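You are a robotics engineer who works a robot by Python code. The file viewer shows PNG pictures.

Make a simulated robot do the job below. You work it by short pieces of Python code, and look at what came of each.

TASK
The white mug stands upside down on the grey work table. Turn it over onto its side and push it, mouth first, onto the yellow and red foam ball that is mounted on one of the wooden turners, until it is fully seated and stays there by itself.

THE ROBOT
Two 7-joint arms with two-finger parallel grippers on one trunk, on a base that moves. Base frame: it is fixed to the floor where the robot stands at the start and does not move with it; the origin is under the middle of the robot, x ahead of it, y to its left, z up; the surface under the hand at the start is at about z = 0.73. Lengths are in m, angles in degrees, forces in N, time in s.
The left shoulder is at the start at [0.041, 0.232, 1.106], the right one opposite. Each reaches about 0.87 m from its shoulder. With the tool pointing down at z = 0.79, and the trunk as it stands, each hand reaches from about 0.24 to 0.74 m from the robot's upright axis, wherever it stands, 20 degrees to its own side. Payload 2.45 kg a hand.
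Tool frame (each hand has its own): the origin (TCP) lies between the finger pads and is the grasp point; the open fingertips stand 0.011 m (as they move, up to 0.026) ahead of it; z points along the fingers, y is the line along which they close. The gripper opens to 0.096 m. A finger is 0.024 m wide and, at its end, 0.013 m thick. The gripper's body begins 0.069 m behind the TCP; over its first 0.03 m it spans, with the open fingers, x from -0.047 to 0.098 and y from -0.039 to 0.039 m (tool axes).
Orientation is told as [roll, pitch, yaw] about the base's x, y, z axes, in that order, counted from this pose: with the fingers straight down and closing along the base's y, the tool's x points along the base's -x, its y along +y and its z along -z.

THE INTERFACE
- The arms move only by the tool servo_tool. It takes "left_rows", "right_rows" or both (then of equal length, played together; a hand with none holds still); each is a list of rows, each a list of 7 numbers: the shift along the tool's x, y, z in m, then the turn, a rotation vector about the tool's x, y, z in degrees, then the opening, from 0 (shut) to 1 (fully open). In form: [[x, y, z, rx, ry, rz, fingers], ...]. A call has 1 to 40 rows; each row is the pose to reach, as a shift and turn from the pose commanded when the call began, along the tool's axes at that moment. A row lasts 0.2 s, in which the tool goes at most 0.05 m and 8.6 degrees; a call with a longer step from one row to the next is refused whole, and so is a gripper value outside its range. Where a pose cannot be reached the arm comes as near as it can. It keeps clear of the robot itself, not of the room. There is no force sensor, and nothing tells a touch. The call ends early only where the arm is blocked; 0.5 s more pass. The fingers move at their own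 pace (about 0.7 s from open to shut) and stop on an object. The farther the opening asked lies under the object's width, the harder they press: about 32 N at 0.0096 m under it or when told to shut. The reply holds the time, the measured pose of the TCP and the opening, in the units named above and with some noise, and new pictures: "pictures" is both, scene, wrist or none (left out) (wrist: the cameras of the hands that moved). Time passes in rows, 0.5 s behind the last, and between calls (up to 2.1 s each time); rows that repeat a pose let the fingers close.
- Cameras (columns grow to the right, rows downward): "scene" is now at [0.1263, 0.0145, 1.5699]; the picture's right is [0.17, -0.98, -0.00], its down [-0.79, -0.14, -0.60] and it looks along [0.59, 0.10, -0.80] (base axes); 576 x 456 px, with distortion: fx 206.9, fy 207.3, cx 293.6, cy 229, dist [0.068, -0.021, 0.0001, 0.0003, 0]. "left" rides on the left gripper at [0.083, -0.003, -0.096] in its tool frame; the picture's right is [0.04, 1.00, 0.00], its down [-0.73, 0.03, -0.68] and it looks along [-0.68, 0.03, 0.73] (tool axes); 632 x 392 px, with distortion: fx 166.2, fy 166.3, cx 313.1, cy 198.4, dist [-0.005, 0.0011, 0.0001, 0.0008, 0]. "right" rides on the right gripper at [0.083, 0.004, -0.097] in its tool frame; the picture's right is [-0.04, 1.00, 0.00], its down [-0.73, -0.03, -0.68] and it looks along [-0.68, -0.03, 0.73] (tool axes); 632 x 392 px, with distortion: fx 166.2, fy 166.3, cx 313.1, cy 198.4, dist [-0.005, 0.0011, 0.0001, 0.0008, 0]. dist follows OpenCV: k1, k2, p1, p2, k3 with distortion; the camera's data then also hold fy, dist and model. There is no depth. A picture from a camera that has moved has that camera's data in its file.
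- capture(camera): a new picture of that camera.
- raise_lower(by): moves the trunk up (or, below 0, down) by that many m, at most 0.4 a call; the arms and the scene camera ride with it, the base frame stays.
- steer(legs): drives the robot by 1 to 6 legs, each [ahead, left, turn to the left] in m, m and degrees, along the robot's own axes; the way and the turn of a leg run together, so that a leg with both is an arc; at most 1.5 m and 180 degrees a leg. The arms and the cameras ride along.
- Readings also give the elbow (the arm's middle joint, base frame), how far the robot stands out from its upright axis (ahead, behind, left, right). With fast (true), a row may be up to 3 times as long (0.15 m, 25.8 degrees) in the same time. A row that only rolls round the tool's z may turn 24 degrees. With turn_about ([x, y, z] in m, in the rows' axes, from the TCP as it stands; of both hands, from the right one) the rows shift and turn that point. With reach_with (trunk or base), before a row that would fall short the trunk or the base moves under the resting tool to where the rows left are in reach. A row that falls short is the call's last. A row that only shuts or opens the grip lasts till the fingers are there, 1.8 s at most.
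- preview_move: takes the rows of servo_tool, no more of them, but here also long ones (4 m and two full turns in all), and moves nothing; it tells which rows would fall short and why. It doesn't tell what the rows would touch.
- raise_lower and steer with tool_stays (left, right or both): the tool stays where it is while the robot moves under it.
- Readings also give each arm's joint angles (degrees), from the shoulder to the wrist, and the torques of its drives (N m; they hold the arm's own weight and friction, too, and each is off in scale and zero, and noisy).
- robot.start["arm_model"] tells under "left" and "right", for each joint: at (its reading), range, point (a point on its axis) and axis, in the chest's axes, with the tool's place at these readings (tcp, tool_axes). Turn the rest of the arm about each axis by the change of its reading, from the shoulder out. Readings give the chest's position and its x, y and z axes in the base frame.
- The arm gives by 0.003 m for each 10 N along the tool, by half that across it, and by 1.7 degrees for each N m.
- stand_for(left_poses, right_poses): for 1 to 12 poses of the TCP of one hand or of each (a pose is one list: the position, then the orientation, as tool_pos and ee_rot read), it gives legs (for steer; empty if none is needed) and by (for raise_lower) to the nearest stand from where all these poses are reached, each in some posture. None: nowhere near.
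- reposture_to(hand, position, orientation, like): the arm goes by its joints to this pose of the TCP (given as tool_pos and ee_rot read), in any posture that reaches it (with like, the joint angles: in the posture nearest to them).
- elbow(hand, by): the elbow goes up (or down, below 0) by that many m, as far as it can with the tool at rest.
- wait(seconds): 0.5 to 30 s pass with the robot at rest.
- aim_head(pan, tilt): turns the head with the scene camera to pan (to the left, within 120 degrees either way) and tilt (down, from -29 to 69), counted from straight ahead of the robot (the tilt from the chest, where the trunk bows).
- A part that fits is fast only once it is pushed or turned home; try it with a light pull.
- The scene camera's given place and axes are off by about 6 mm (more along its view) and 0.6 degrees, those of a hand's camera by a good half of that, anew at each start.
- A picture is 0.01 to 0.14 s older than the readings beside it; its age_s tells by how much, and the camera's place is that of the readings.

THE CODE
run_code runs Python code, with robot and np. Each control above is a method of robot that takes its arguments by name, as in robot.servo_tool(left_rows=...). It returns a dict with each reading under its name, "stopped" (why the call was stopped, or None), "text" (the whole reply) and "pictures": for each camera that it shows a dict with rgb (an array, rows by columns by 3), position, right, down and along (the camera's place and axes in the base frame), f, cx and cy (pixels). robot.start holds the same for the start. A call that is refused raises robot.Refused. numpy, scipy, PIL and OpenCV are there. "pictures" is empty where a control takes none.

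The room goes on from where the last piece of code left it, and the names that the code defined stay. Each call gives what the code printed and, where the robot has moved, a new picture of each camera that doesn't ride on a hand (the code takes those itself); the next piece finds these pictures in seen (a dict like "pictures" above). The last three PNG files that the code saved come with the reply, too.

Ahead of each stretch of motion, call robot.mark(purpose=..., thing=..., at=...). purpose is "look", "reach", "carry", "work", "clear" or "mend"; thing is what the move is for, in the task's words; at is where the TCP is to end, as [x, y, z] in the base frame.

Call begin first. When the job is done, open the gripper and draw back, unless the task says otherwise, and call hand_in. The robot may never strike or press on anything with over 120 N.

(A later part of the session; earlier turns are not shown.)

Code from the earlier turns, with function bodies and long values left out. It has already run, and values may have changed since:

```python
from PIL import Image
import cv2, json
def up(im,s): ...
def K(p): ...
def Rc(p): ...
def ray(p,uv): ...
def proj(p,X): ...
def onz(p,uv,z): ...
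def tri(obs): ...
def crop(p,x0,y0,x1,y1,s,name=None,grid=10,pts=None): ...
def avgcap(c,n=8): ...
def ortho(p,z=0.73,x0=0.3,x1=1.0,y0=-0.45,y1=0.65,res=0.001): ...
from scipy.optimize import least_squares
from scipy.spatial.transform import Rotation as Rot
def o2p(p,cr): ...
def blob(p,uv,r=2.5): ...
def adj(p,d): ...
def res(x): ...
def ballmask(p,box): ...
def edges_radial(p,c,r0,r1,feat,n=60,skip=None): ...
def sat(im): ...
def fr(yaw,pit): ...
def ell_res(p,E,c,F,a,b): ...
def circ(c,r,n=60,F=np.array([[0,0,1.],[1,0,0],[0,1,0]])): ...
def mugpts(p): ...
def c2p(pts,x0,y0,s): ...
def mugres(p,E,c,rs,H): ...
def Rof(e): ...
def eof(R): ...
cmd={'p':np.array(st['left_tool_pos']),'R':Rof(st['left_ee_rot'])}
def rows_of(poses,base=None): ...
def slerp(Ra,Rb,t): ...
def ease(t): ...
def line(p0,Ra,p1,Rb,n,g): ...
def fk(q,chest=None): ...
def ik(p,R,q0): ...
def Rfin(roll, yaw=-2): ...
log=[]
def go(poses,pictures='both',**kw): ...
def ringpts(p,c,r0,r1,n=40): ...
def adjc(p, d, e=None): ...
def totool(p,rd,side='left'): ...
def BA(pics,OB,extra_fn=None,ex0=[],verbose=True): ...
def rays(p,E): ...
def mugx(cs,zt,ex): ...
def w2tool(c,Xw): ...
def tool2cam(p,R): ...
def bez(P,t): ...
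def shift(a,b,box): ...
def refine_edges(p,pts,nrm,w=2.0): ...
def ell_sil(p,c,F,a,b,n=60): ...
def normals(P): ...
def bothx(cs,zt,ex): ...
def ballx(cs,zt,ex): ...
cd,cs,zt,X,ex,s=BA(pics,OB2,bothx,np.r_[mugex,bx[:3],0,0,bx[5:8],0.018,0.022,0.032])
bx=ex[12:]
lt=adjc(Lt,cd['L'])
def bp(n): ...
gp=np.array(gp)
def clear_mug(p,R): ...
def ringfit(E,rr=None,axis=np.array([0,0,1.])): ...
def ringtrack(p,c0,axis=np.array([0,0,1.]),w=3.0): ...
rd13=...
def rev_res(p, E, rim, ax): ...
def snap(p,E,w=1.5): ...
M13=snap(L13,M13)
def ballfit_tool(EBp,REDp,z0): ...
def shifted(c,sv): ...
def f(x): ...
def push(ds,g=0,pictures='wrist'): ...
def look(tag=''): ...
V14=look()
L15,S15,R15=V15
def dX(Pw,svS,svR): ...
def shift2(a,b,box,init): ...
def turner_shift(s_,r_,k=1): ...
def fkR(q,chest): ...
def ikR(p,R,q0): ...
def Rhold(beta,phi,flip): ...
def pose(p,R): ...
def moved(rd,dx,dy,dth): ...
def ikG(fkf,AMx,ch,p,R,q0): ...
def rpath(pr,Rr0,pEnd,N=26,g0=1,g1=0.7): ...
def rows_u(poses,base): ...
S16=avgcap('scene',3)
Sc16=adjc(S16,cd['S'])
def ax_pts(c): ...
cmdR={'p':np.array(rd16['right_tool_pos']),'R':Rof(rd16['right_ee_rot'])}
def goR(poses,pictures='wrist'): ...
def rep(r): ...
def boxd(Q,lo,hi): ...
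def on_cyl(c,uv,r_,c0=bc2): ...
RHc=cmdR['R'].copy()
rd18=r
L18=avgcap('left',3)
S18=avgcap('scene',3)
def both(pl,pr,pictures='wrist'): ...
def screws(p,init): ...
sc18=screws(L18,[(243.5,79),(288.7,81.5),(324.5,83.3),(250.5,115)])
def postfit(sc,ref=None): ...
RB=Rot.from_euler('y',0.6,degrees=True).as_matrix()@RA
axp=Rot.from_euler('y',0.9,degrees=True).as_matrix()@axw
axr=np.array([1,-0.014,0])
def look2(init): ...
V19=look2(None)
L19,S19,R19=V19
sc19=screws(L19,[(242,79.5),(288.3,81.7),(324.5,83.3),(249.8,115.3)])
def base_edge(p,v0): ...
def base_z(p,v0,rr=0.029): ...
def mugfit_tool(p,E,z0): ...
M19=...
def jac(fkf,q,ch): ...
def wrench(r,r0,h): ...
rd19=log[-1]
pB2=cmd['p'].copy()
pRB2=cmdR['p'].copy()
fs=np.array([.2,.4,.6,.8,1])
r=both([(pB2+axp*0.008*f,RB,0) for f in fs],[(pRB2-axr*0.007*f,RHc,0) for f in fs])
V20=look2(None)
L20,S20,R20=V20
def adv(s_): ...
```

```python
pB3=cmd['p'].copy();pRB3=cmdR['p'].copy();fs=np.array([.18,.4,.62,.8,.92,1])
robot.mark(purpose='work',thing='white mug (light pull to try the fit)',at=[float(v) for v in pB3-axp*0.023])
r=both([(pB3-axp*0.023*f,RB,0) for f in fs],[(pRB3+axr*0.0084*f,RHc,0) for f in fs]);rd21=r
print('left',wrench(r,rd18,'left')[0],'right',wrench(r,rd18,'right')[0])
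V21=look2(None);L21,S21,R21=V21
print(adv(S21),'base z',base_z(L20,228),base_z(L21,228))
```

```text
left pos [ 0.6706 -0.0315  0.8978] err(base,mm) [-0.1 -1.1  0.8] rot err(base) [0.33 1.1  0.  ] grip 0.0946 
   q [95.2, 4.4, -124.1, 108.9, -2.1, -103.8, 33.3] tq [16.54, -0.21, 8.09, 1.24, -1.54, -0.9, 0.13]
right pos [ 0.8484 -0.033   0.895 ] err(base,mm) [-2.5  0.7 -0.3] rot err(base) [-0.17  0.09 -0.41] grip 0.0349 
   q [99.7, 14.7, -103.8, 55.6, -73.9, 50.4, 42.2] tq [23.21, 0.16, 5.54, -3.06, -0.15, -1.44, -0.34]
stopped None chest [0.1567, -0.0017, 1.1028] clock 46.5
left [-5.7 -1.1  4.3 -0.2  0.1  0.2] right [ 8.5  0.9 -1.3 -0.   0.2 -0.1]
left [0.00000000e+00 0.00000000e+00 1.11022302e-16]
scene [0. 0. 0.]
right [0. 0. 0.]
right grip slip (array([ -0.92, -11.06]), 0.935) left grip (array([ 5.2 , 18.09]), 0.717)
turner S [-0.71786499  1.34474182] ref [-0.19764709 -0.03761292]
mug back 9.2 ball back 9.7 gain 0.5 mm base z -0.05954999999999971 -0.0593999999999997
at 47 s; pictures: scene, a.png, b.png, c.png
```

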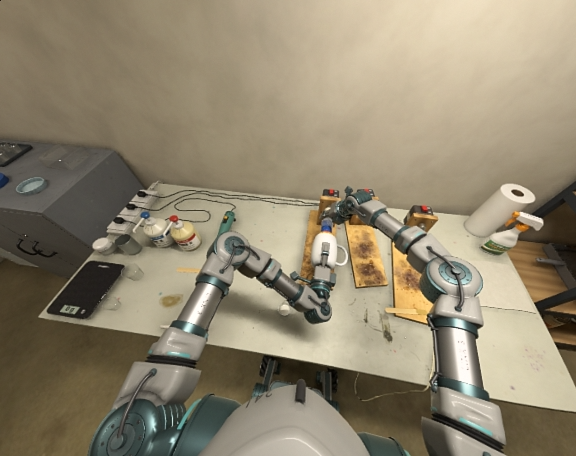

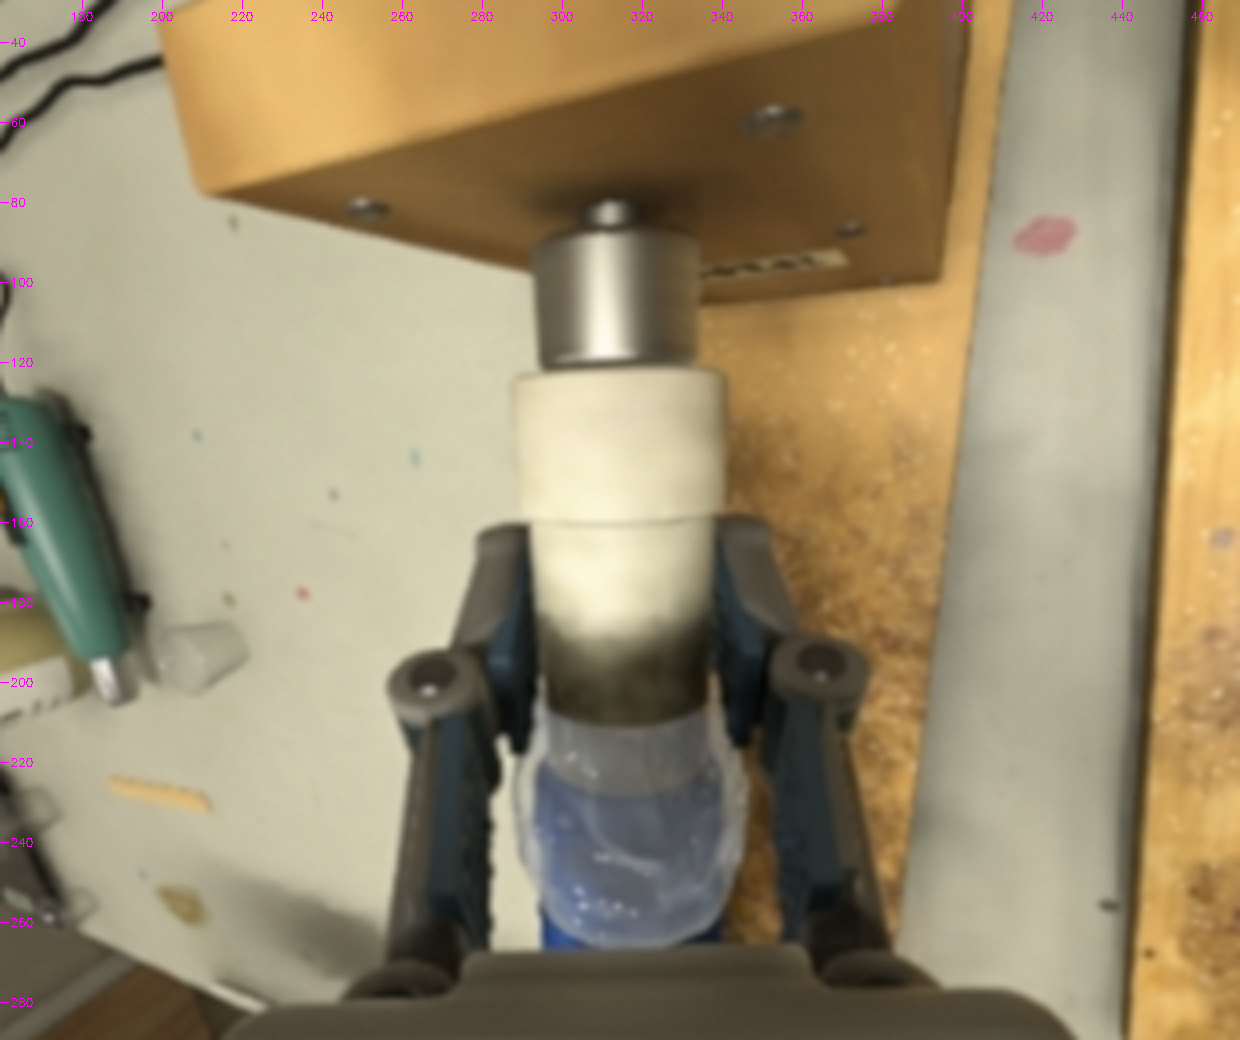

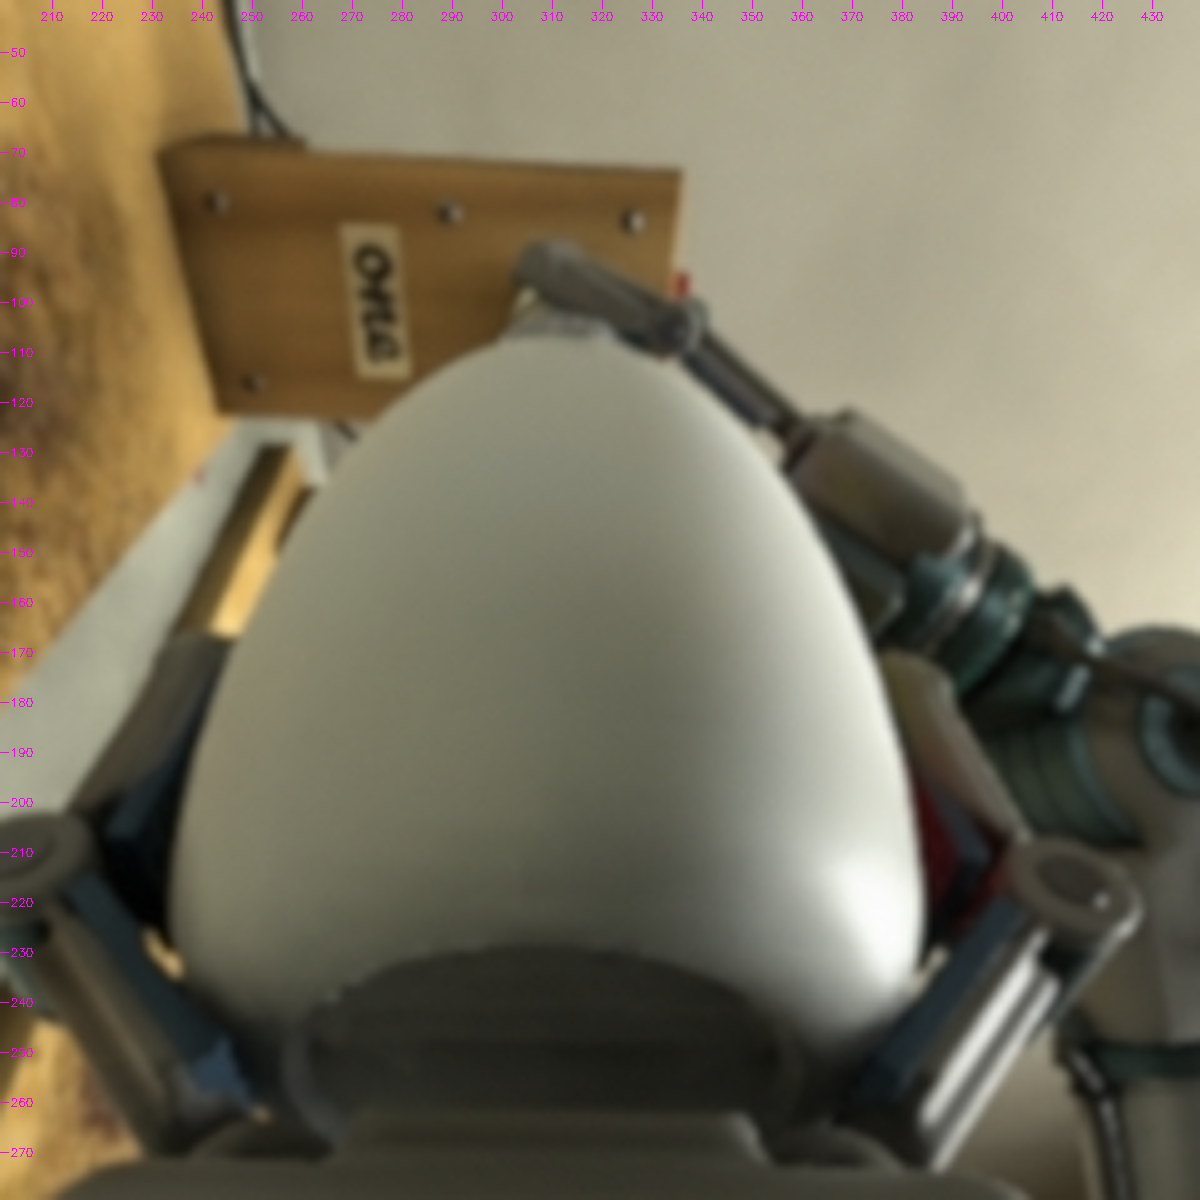

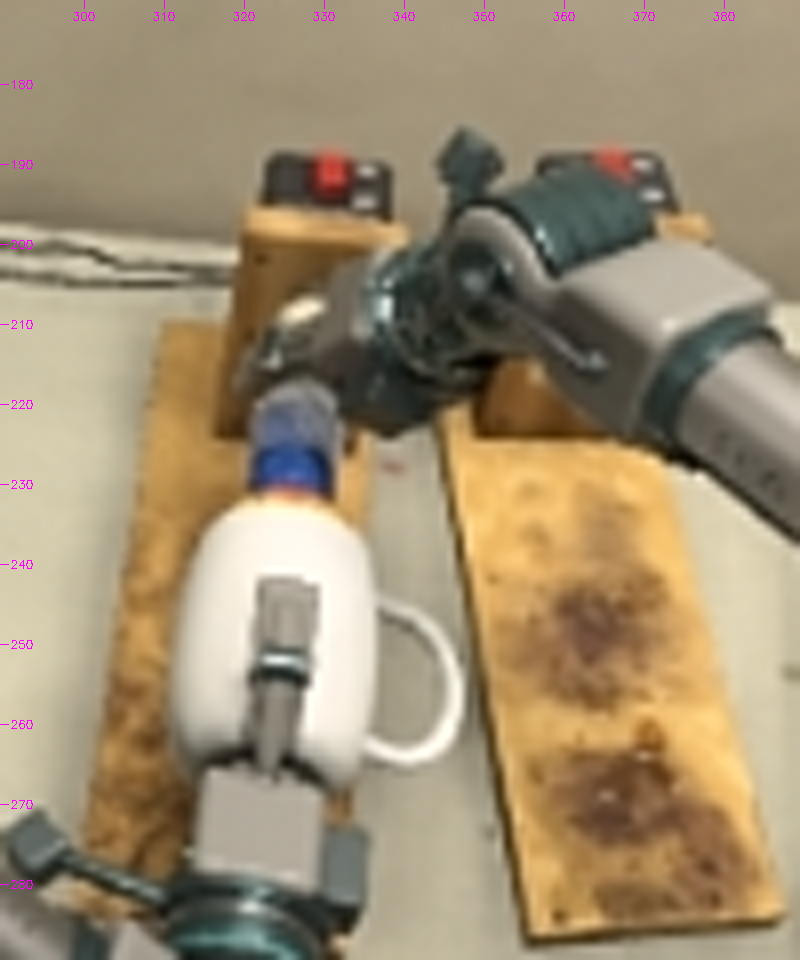

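```python
pC=cmd['p'].copy()+[0,0,-0.0005];RC=Rot.from_euler('y',0.7,degrees=True).as_matrix()@RB;axc=RC[:,2].copy()
out=[(pC-axc*d,RC,1) for d in (.004,.012,.025,.042,.060,.077)]
for d,dy,dz,a in [(.092,.004,.004,3),(.104,.014,.013,8),(.112,.028,.026,14),(.116,.040,.038,19),(.118,.047,.045,22)]:
    out.append((pC-axc*d+[0,dy,dz],Rot.from_euler('z',-a*.7,degrees=True).as_matrix()@Rot.from_euler('y',a*.7,degrees=True).as_matrix()@RC,1))
seq=[(pC,RC,1)]*3+out
print([boxd(p+gp@R.T,[.61,-.08,.85],[.74,.017,.946]).round(3) for p,R,g in out[5:]])
pv=robot.preview_move(left_rows=rows_u(seq,cmd))['text'];print(pv)
if 'every row' in pv:
    robot.mark(purpose='clear',thing='white mug',at=[float(v) for v in out[-1][0]])
    r=go([(pC,RC,1)]*2,pictures='wrist');Lo=r['pictures']['left']
    if r['left_grip_width']>0.0955:
        r=go(out,pictures='wrist');rep(r)
    L22=avgcap('left',3);S22=avgcap('scene',3);print(adv(S22))
    Image.fromarray(crop(Lo,200,40,440,280,4,grid=10)).save('a.png');Image.fromarray(up(L22['rgb'],2)).save('b.png');Image.fromarray(crop(S22,290,170,390,290,8)).save('c.png')
```

```text
[np.float64(0.0), np.float64(0.008), np.float64(0.02), np.float64(0.031), np.float64(0.039), np.float64(0.045)]
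every row is in reach
stopped None pos [ 0.6667 -0.0318  0.8989] err(tool,mm) [-1.5  2.3 -4.1] rot err [ 0.8  -0.09  0.33] grip 0.0962
 q [95.2, 4.3, -123.8, 109.4, -1.7, -104.1, 33.1] tq [15.97, 0.82, 7.07, 0.06, -1.13, -0.83, -0.04] elbow [0.5169, 0.2319, 1.0823] chest [0.1562, -0.0012, 1.1042] clock 47.0
stopped None pos [0.5512 0.0174 0.9486] err(tool,mm) [-1.3  3.1 -2.3] rot err [ 1.   -0.02 -0.27] grip 0.0962
 q [88.6, 26.8, -105.9, 144.1, 0.0, -100.3, 10.1] tq [12.72, 0.6, 5.95, 1.21, -1.25, -0.33, -0.01] elbow [0.4848, 0.3619, 1.0558] chest [0.1565, -0.0003, 1.1066] clock 49.7
left pos [0.5512 0.0174 0.9486] err(base,mm) [-1.6 -0.9  3.6] rot err(base) [0.02 1.04 0.06] grip 0.0962 
   q [88.6, 26.8, -105.9, 144.1, 0.0, -100.3, 10.1] tq [12.72, 0.6, 5.95, 1.21, -1.25, -0.33, -0.01]
right pos [ 0.8493 -0.0321  0.8952] err(base,mm) [-1.6  1.6 -0.1] rot err(base) [ 0.06  0.35 -0.25] grip 0.0349 
   q [98.8, 14.3, -103.3, 54.3, -73.3, 50.6, 40.8] tq [25.58, 0.09, 6.03, -2.23, 0.02, -1.83, -0.02]
stopped None chest [0.1565, -0.0003, 1.1066] clock 49.7
left [0.00000000e+00 0.00000000e+00 1.11022302e-16]
scene [0. 0. 0.]
mug back 8.1 ball back 9.8 gain 1.8 mm
at 50 s; pictures: scene, a.png, b.png, c.png
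```

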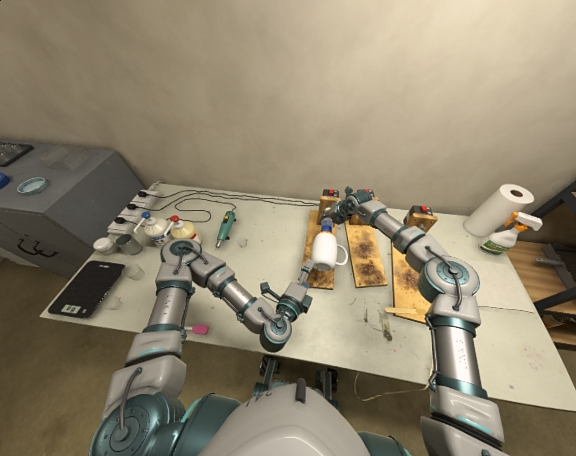

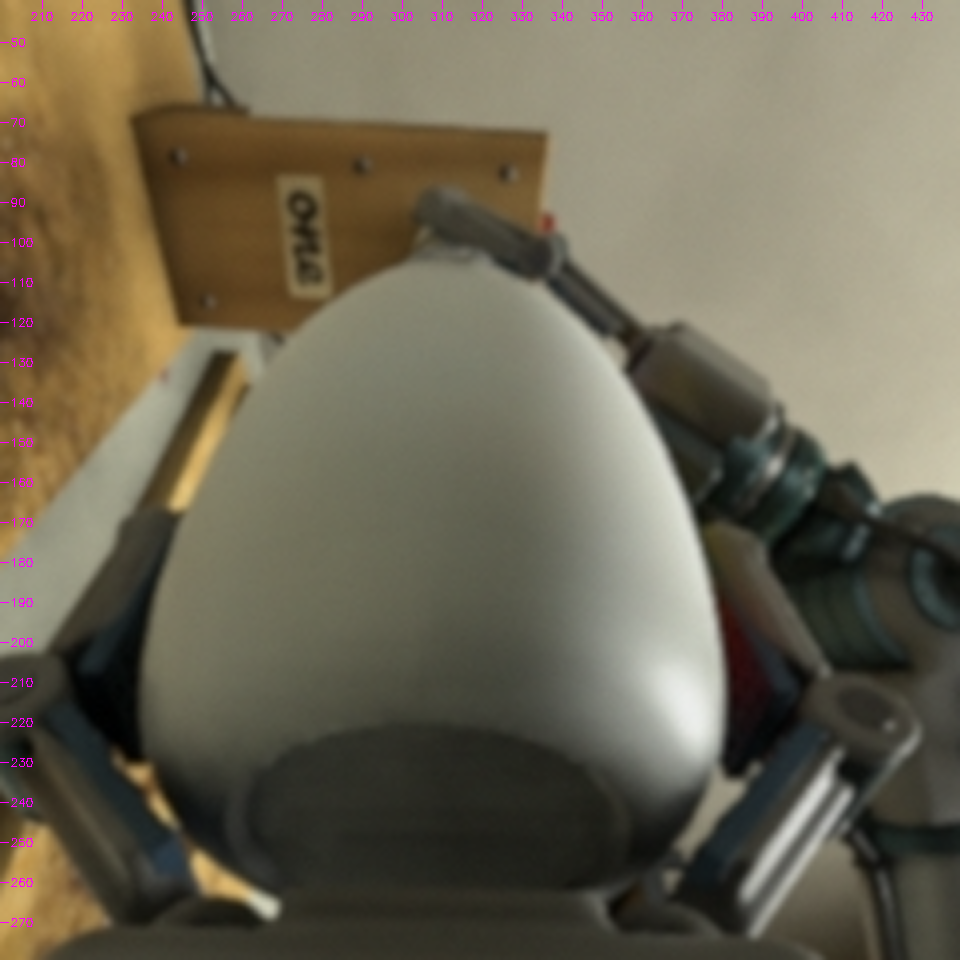

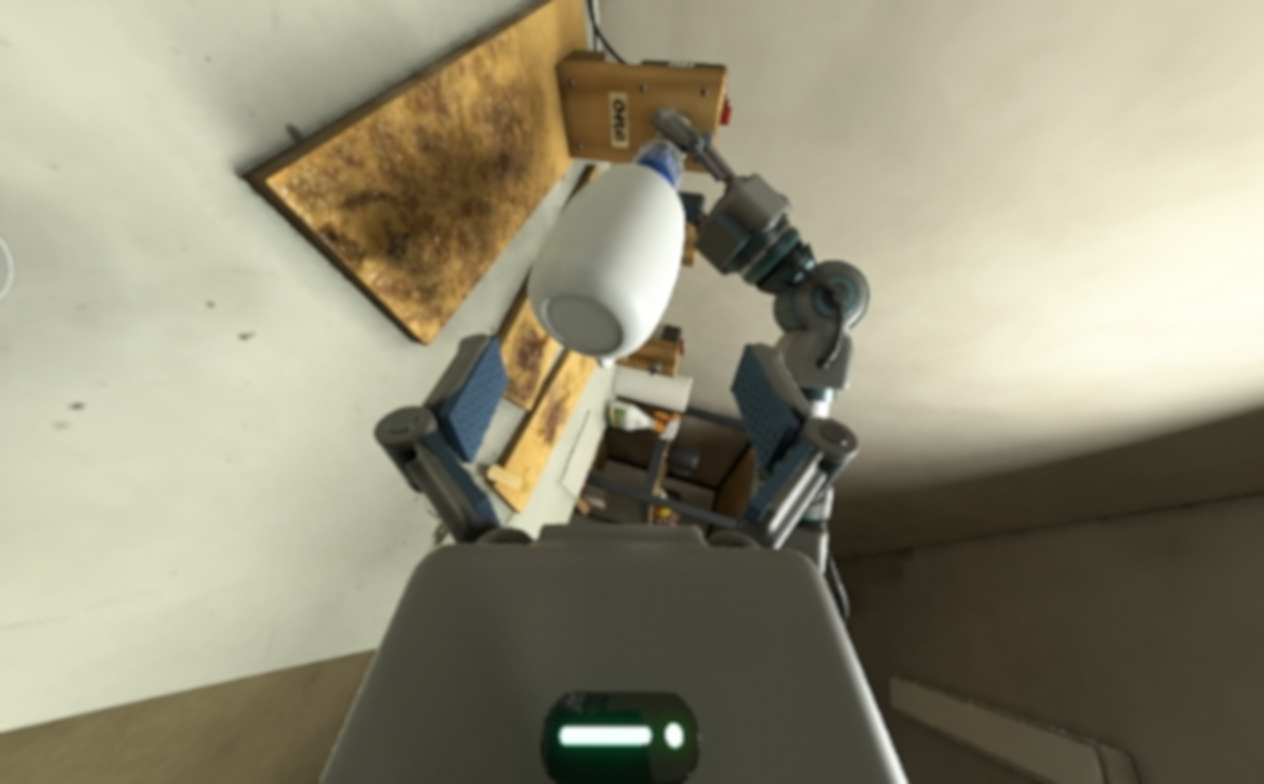

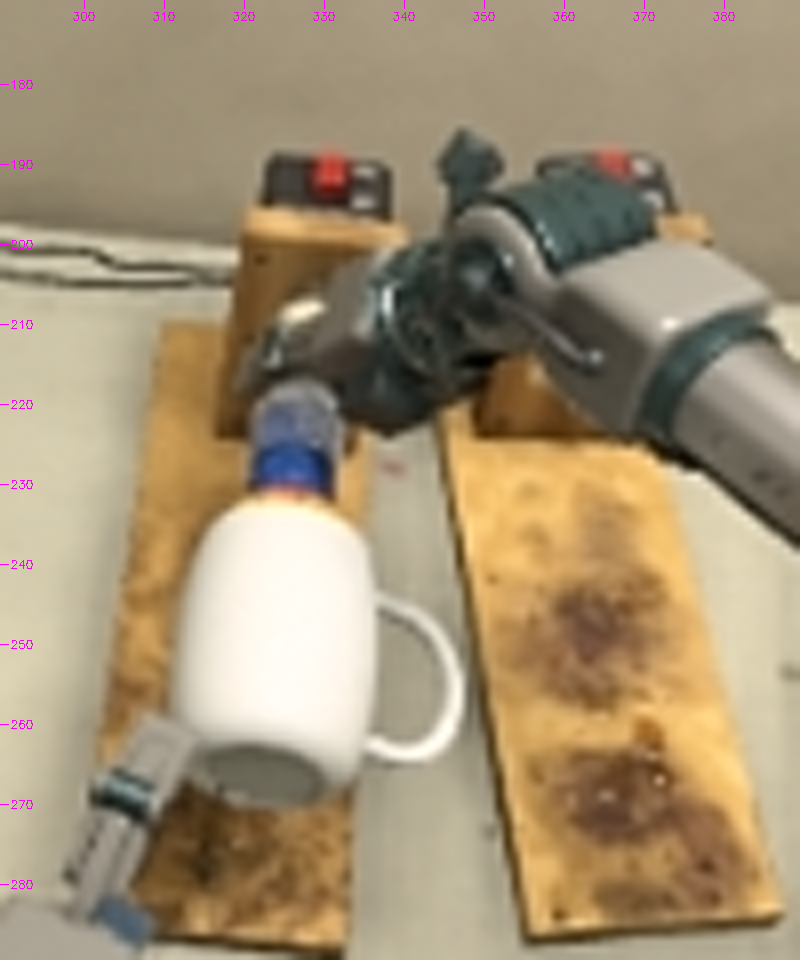

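```python
pD=cmdR['p'].copy();zr=RHc[:,2]
outR=[(pD-zr*d+np.array([0,dy,dz]),RHc,g) for d,dy,dz,g in [(.006,0,0,.8),(.02,0,0,.8),(.042,0,0,.8),(.068,0,.002,.8),(.092,-.002,.006,1),(.11,-.005,.012,1),(.12,-.008,.016,1)]]
obst={'mug':([.61,-.125,.85],[.74,.02,.946]),'post':([.912,-.085,.73],[1.03,.012,.945]),'post2':([.93,-.23,.73],[1.04,-.12,.94])}
for n,(lo,hi) in obst.items(): print(n,min(boxd(p+gp@R.T,lo,hi) for p,R,g in outR).round(3))
seq=[(pD,RHc,.8)]+outR
pv=robot.preview_move(right_rows=rows_u(seq,cmdR))['text'];print(pv)
assert 'every row' in pv
robot.mark(purpose='clear',thing='wooden turner',at=[float(v) for v in outR[-1][0]])
r=goR(seq);rd23=r
R23=avgcap('right',4);S23=avgcap('scene',4);L23=avgcap('left',4)
print(adv(S23),'left view of mug since release',shift(L22,L23,(262,80,345,182)))
Rc23=adjc(R23,cd['R'])
Image.fromarray(crop(R23,230,40,400,280,5,grid=20)).save('a.png');Image.fromarray(crop(S23,100,160,480,350,4,grid=0)).save('c.png')
```

```text
mug 0.031
post 0.041
post2 0.035
every row is in reach
left pos [0.5507 0.0173 0.949 ] err(base,mm) [-2.1 -1.   4. ] rot err(base) [-0.    0.94  0.16] grip 0.0962 
   q [88.6, 26.8, -105.9, 144.0, 0.1, -100.3, 10.1] tq [13.25, 0.67, 6.13, 1.42, -1.14, -0.25, -0.04]
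right pos [ 0.8084 -0.0887  1.0136] err(base,mm) [-1.5  0.6  0.1] rot err(base) [-0.12 -0.23 -0.08] grip 0.0953 
   q [111.0, 27.3, -101.2, 71.3, -72.4, 58.9, 46.3] tq [19.7, -0.54, 5.09, -2.22, 0.09, -0.49, -0.17]
stopped None chest [0.1559, 0.0005, 1.1069] clock 52.7
right [0. 0. 0.]
scene [0. 0. 0.]
left [0. 0. 0.]
mug back 7.1 ball back 9.8 gain 2.7 mm left view of mug since release (array([-0.29, -0.15]), 0.995)
at 53 s; pictures: scene, a.png, c.png
```

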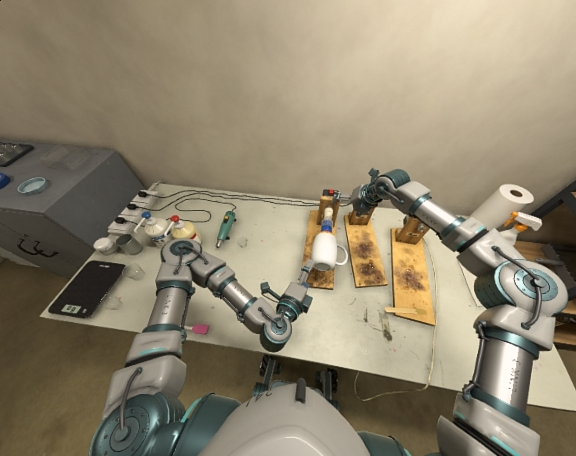

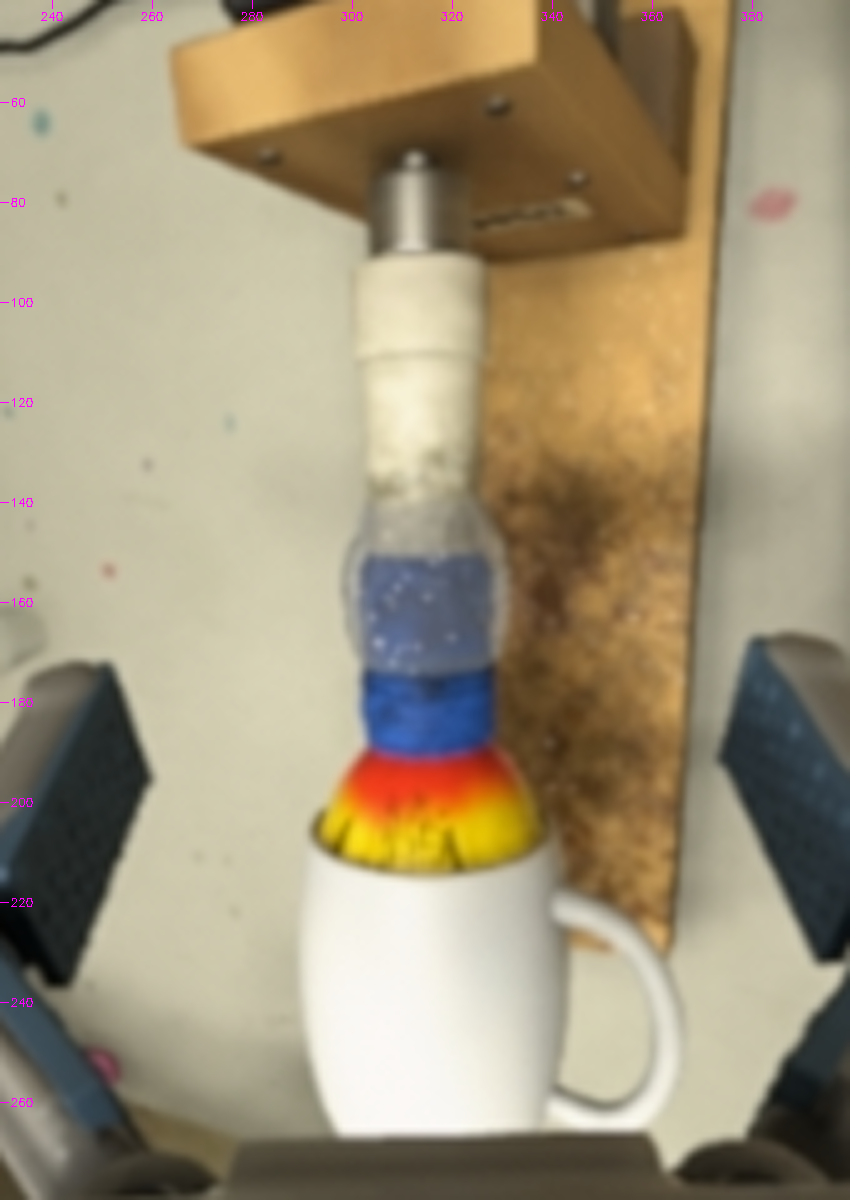

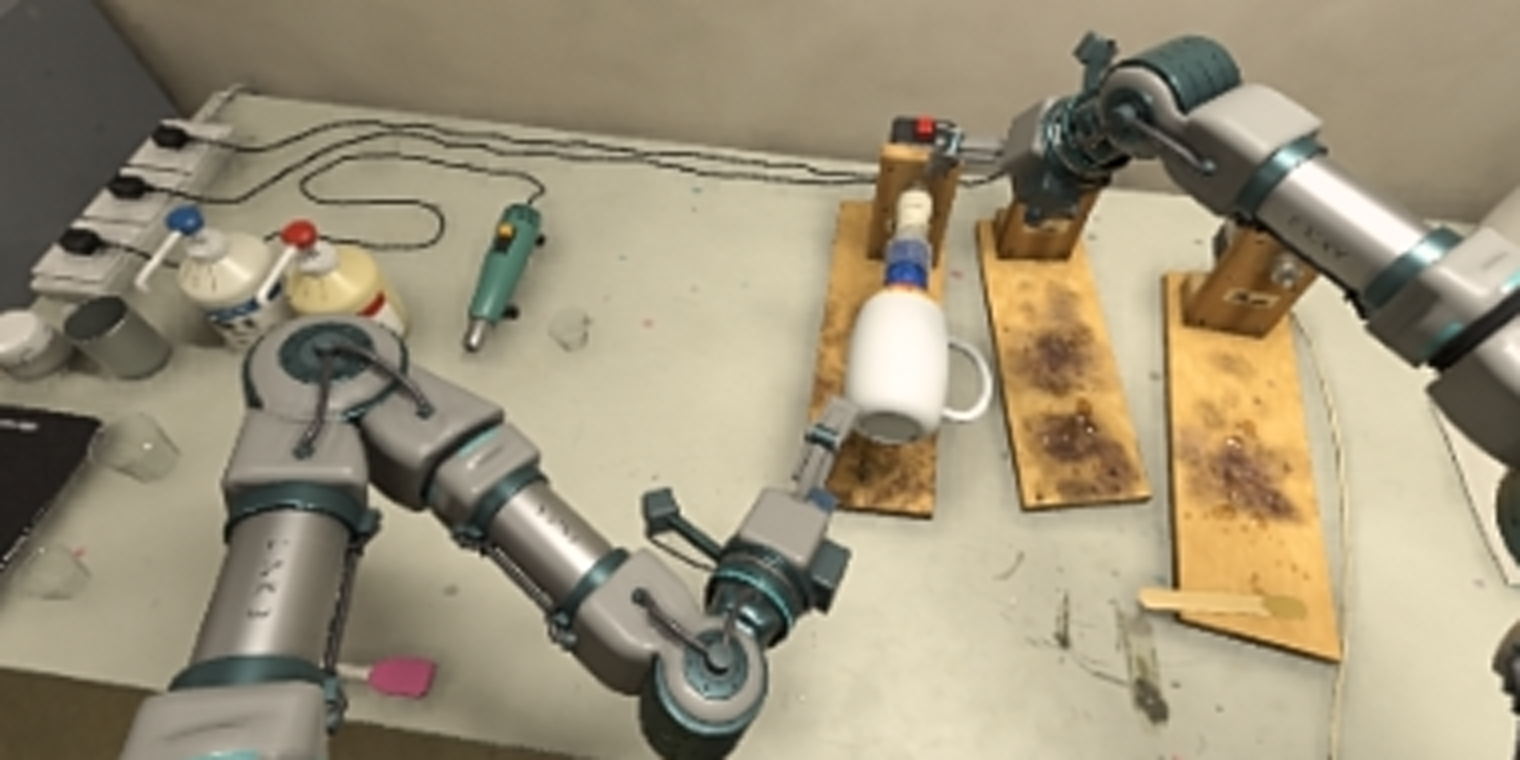

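```python
bc3=bx[:3]+np.array([.009,0.002,0])
print('blue/ball edge',on_cyl(Rc23,(315.3,190.3),.021,bc3).round(4),'rim',on_cyl(Rc23,(316,214.3),.038,bc3).round(4),'collar',on_cyl(Rc23,(313.5,110.3),.0177,bc3).round(4))
w=robot.wait(seconds=2.0)
R24=avgcap('right',4);L24=avgcap('left',4);S24=avgcap('scene',3)
for n,b in [('rim',(288,198,342,222)),('handle',(342,212,370,264)),('blue',(298,168,332,195))]: print(n,shift(R23,R24,b))
print('left',shift(L23,L24,(262,80,345,182)))
Lc=adjc(L24,cd['L']);print('cup expected at',proj(Lc,[0.491,0.084,0.765]),proj(Rc23,[0.491,0.084,0.75]))
Image.fromarray(up(L24['rgb'],2)).save('a.png')
Image.fromarray(np.hstack([crop(S16,255,285,315,330,10),crop(S21,255,285,315,330,10)])).save('b.png')
```

```text
blue/ball edge [ 0.7692 -0.0404  0.9163] rim [ 0.7384 -0.0474  0.9318] collar [ 0.874  -0.0405  0.9126]
right [0. 0. 0.]
left [0. 0. 0.]
scene [0. 0. 0.]
rim (array([0.07, 0.05]), 1.0)
handle (array([0.06, 0.06]), 1.0)
blue (array([0.1 , 0.03]), 0.998)
left (array([-0.03,  0.  ]), 1.0)
cup expected at [[-119.26614923  112.53882788]] [[305.25425362 250.15114885]]
at 55 s; pictures: scene, a.png, b.png
```

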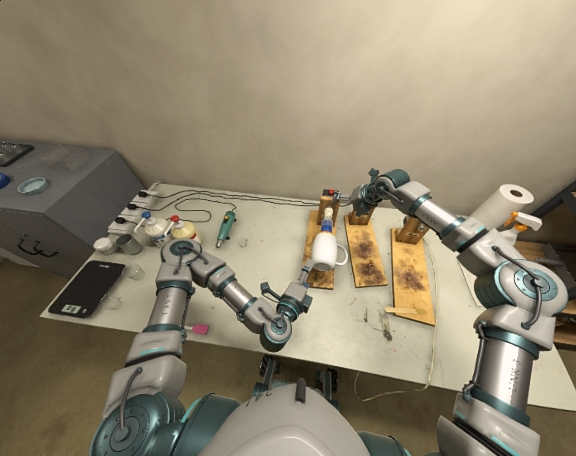

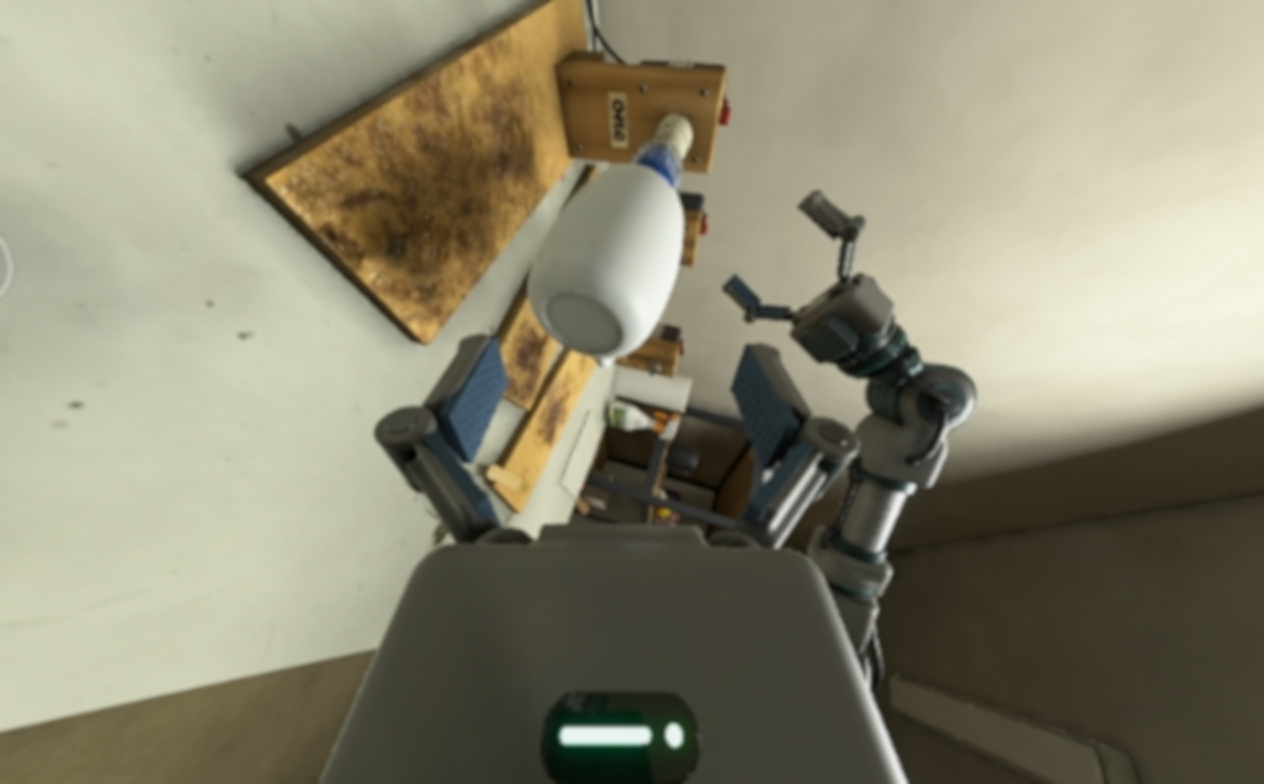

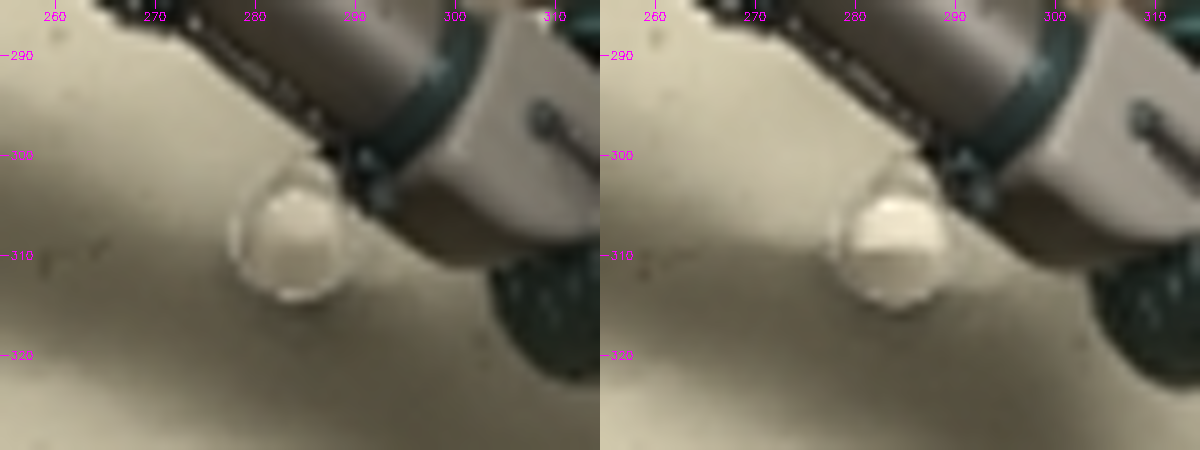

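```python
for z in (0.76,0.77,0.78):
    P=proj(Lc,circ([0.491,0.084,z],0.022));print(z,P[np.argmax(P[:,0])].round(0),onz(Lc,(5,134),z).round(3))
print(Lc['position'],onz(adjc(S21,cd['S']),(284,308),0.75).round(3),onz(cs['S'],(291,277.3),0.75).round(3))
print('turner front corner now',onz(Lc,(212,171),0.749).round(3),'start',X[31].round(3))
```

```text
0.76 [-16. 129.] [0.507 0.061 0.76 ]
0.77 [ -7. 132.] [0.506 0.063 0.77 ]
0.78 [  4. 135.] [0.505 0.066 0.78 ]
[0.48315496 0.12219143 0.97891512] [0.498 0.087 0.75 ] [0.493 0.084 0.75 ]
turner front corner now [ 0.605 -0.088  0.749] start [ 0.596 -0.09   0.749]
at 55 s; pictures: none, as the robot has not moved
```

Request:
hand_in()

```text
Handed in.
```

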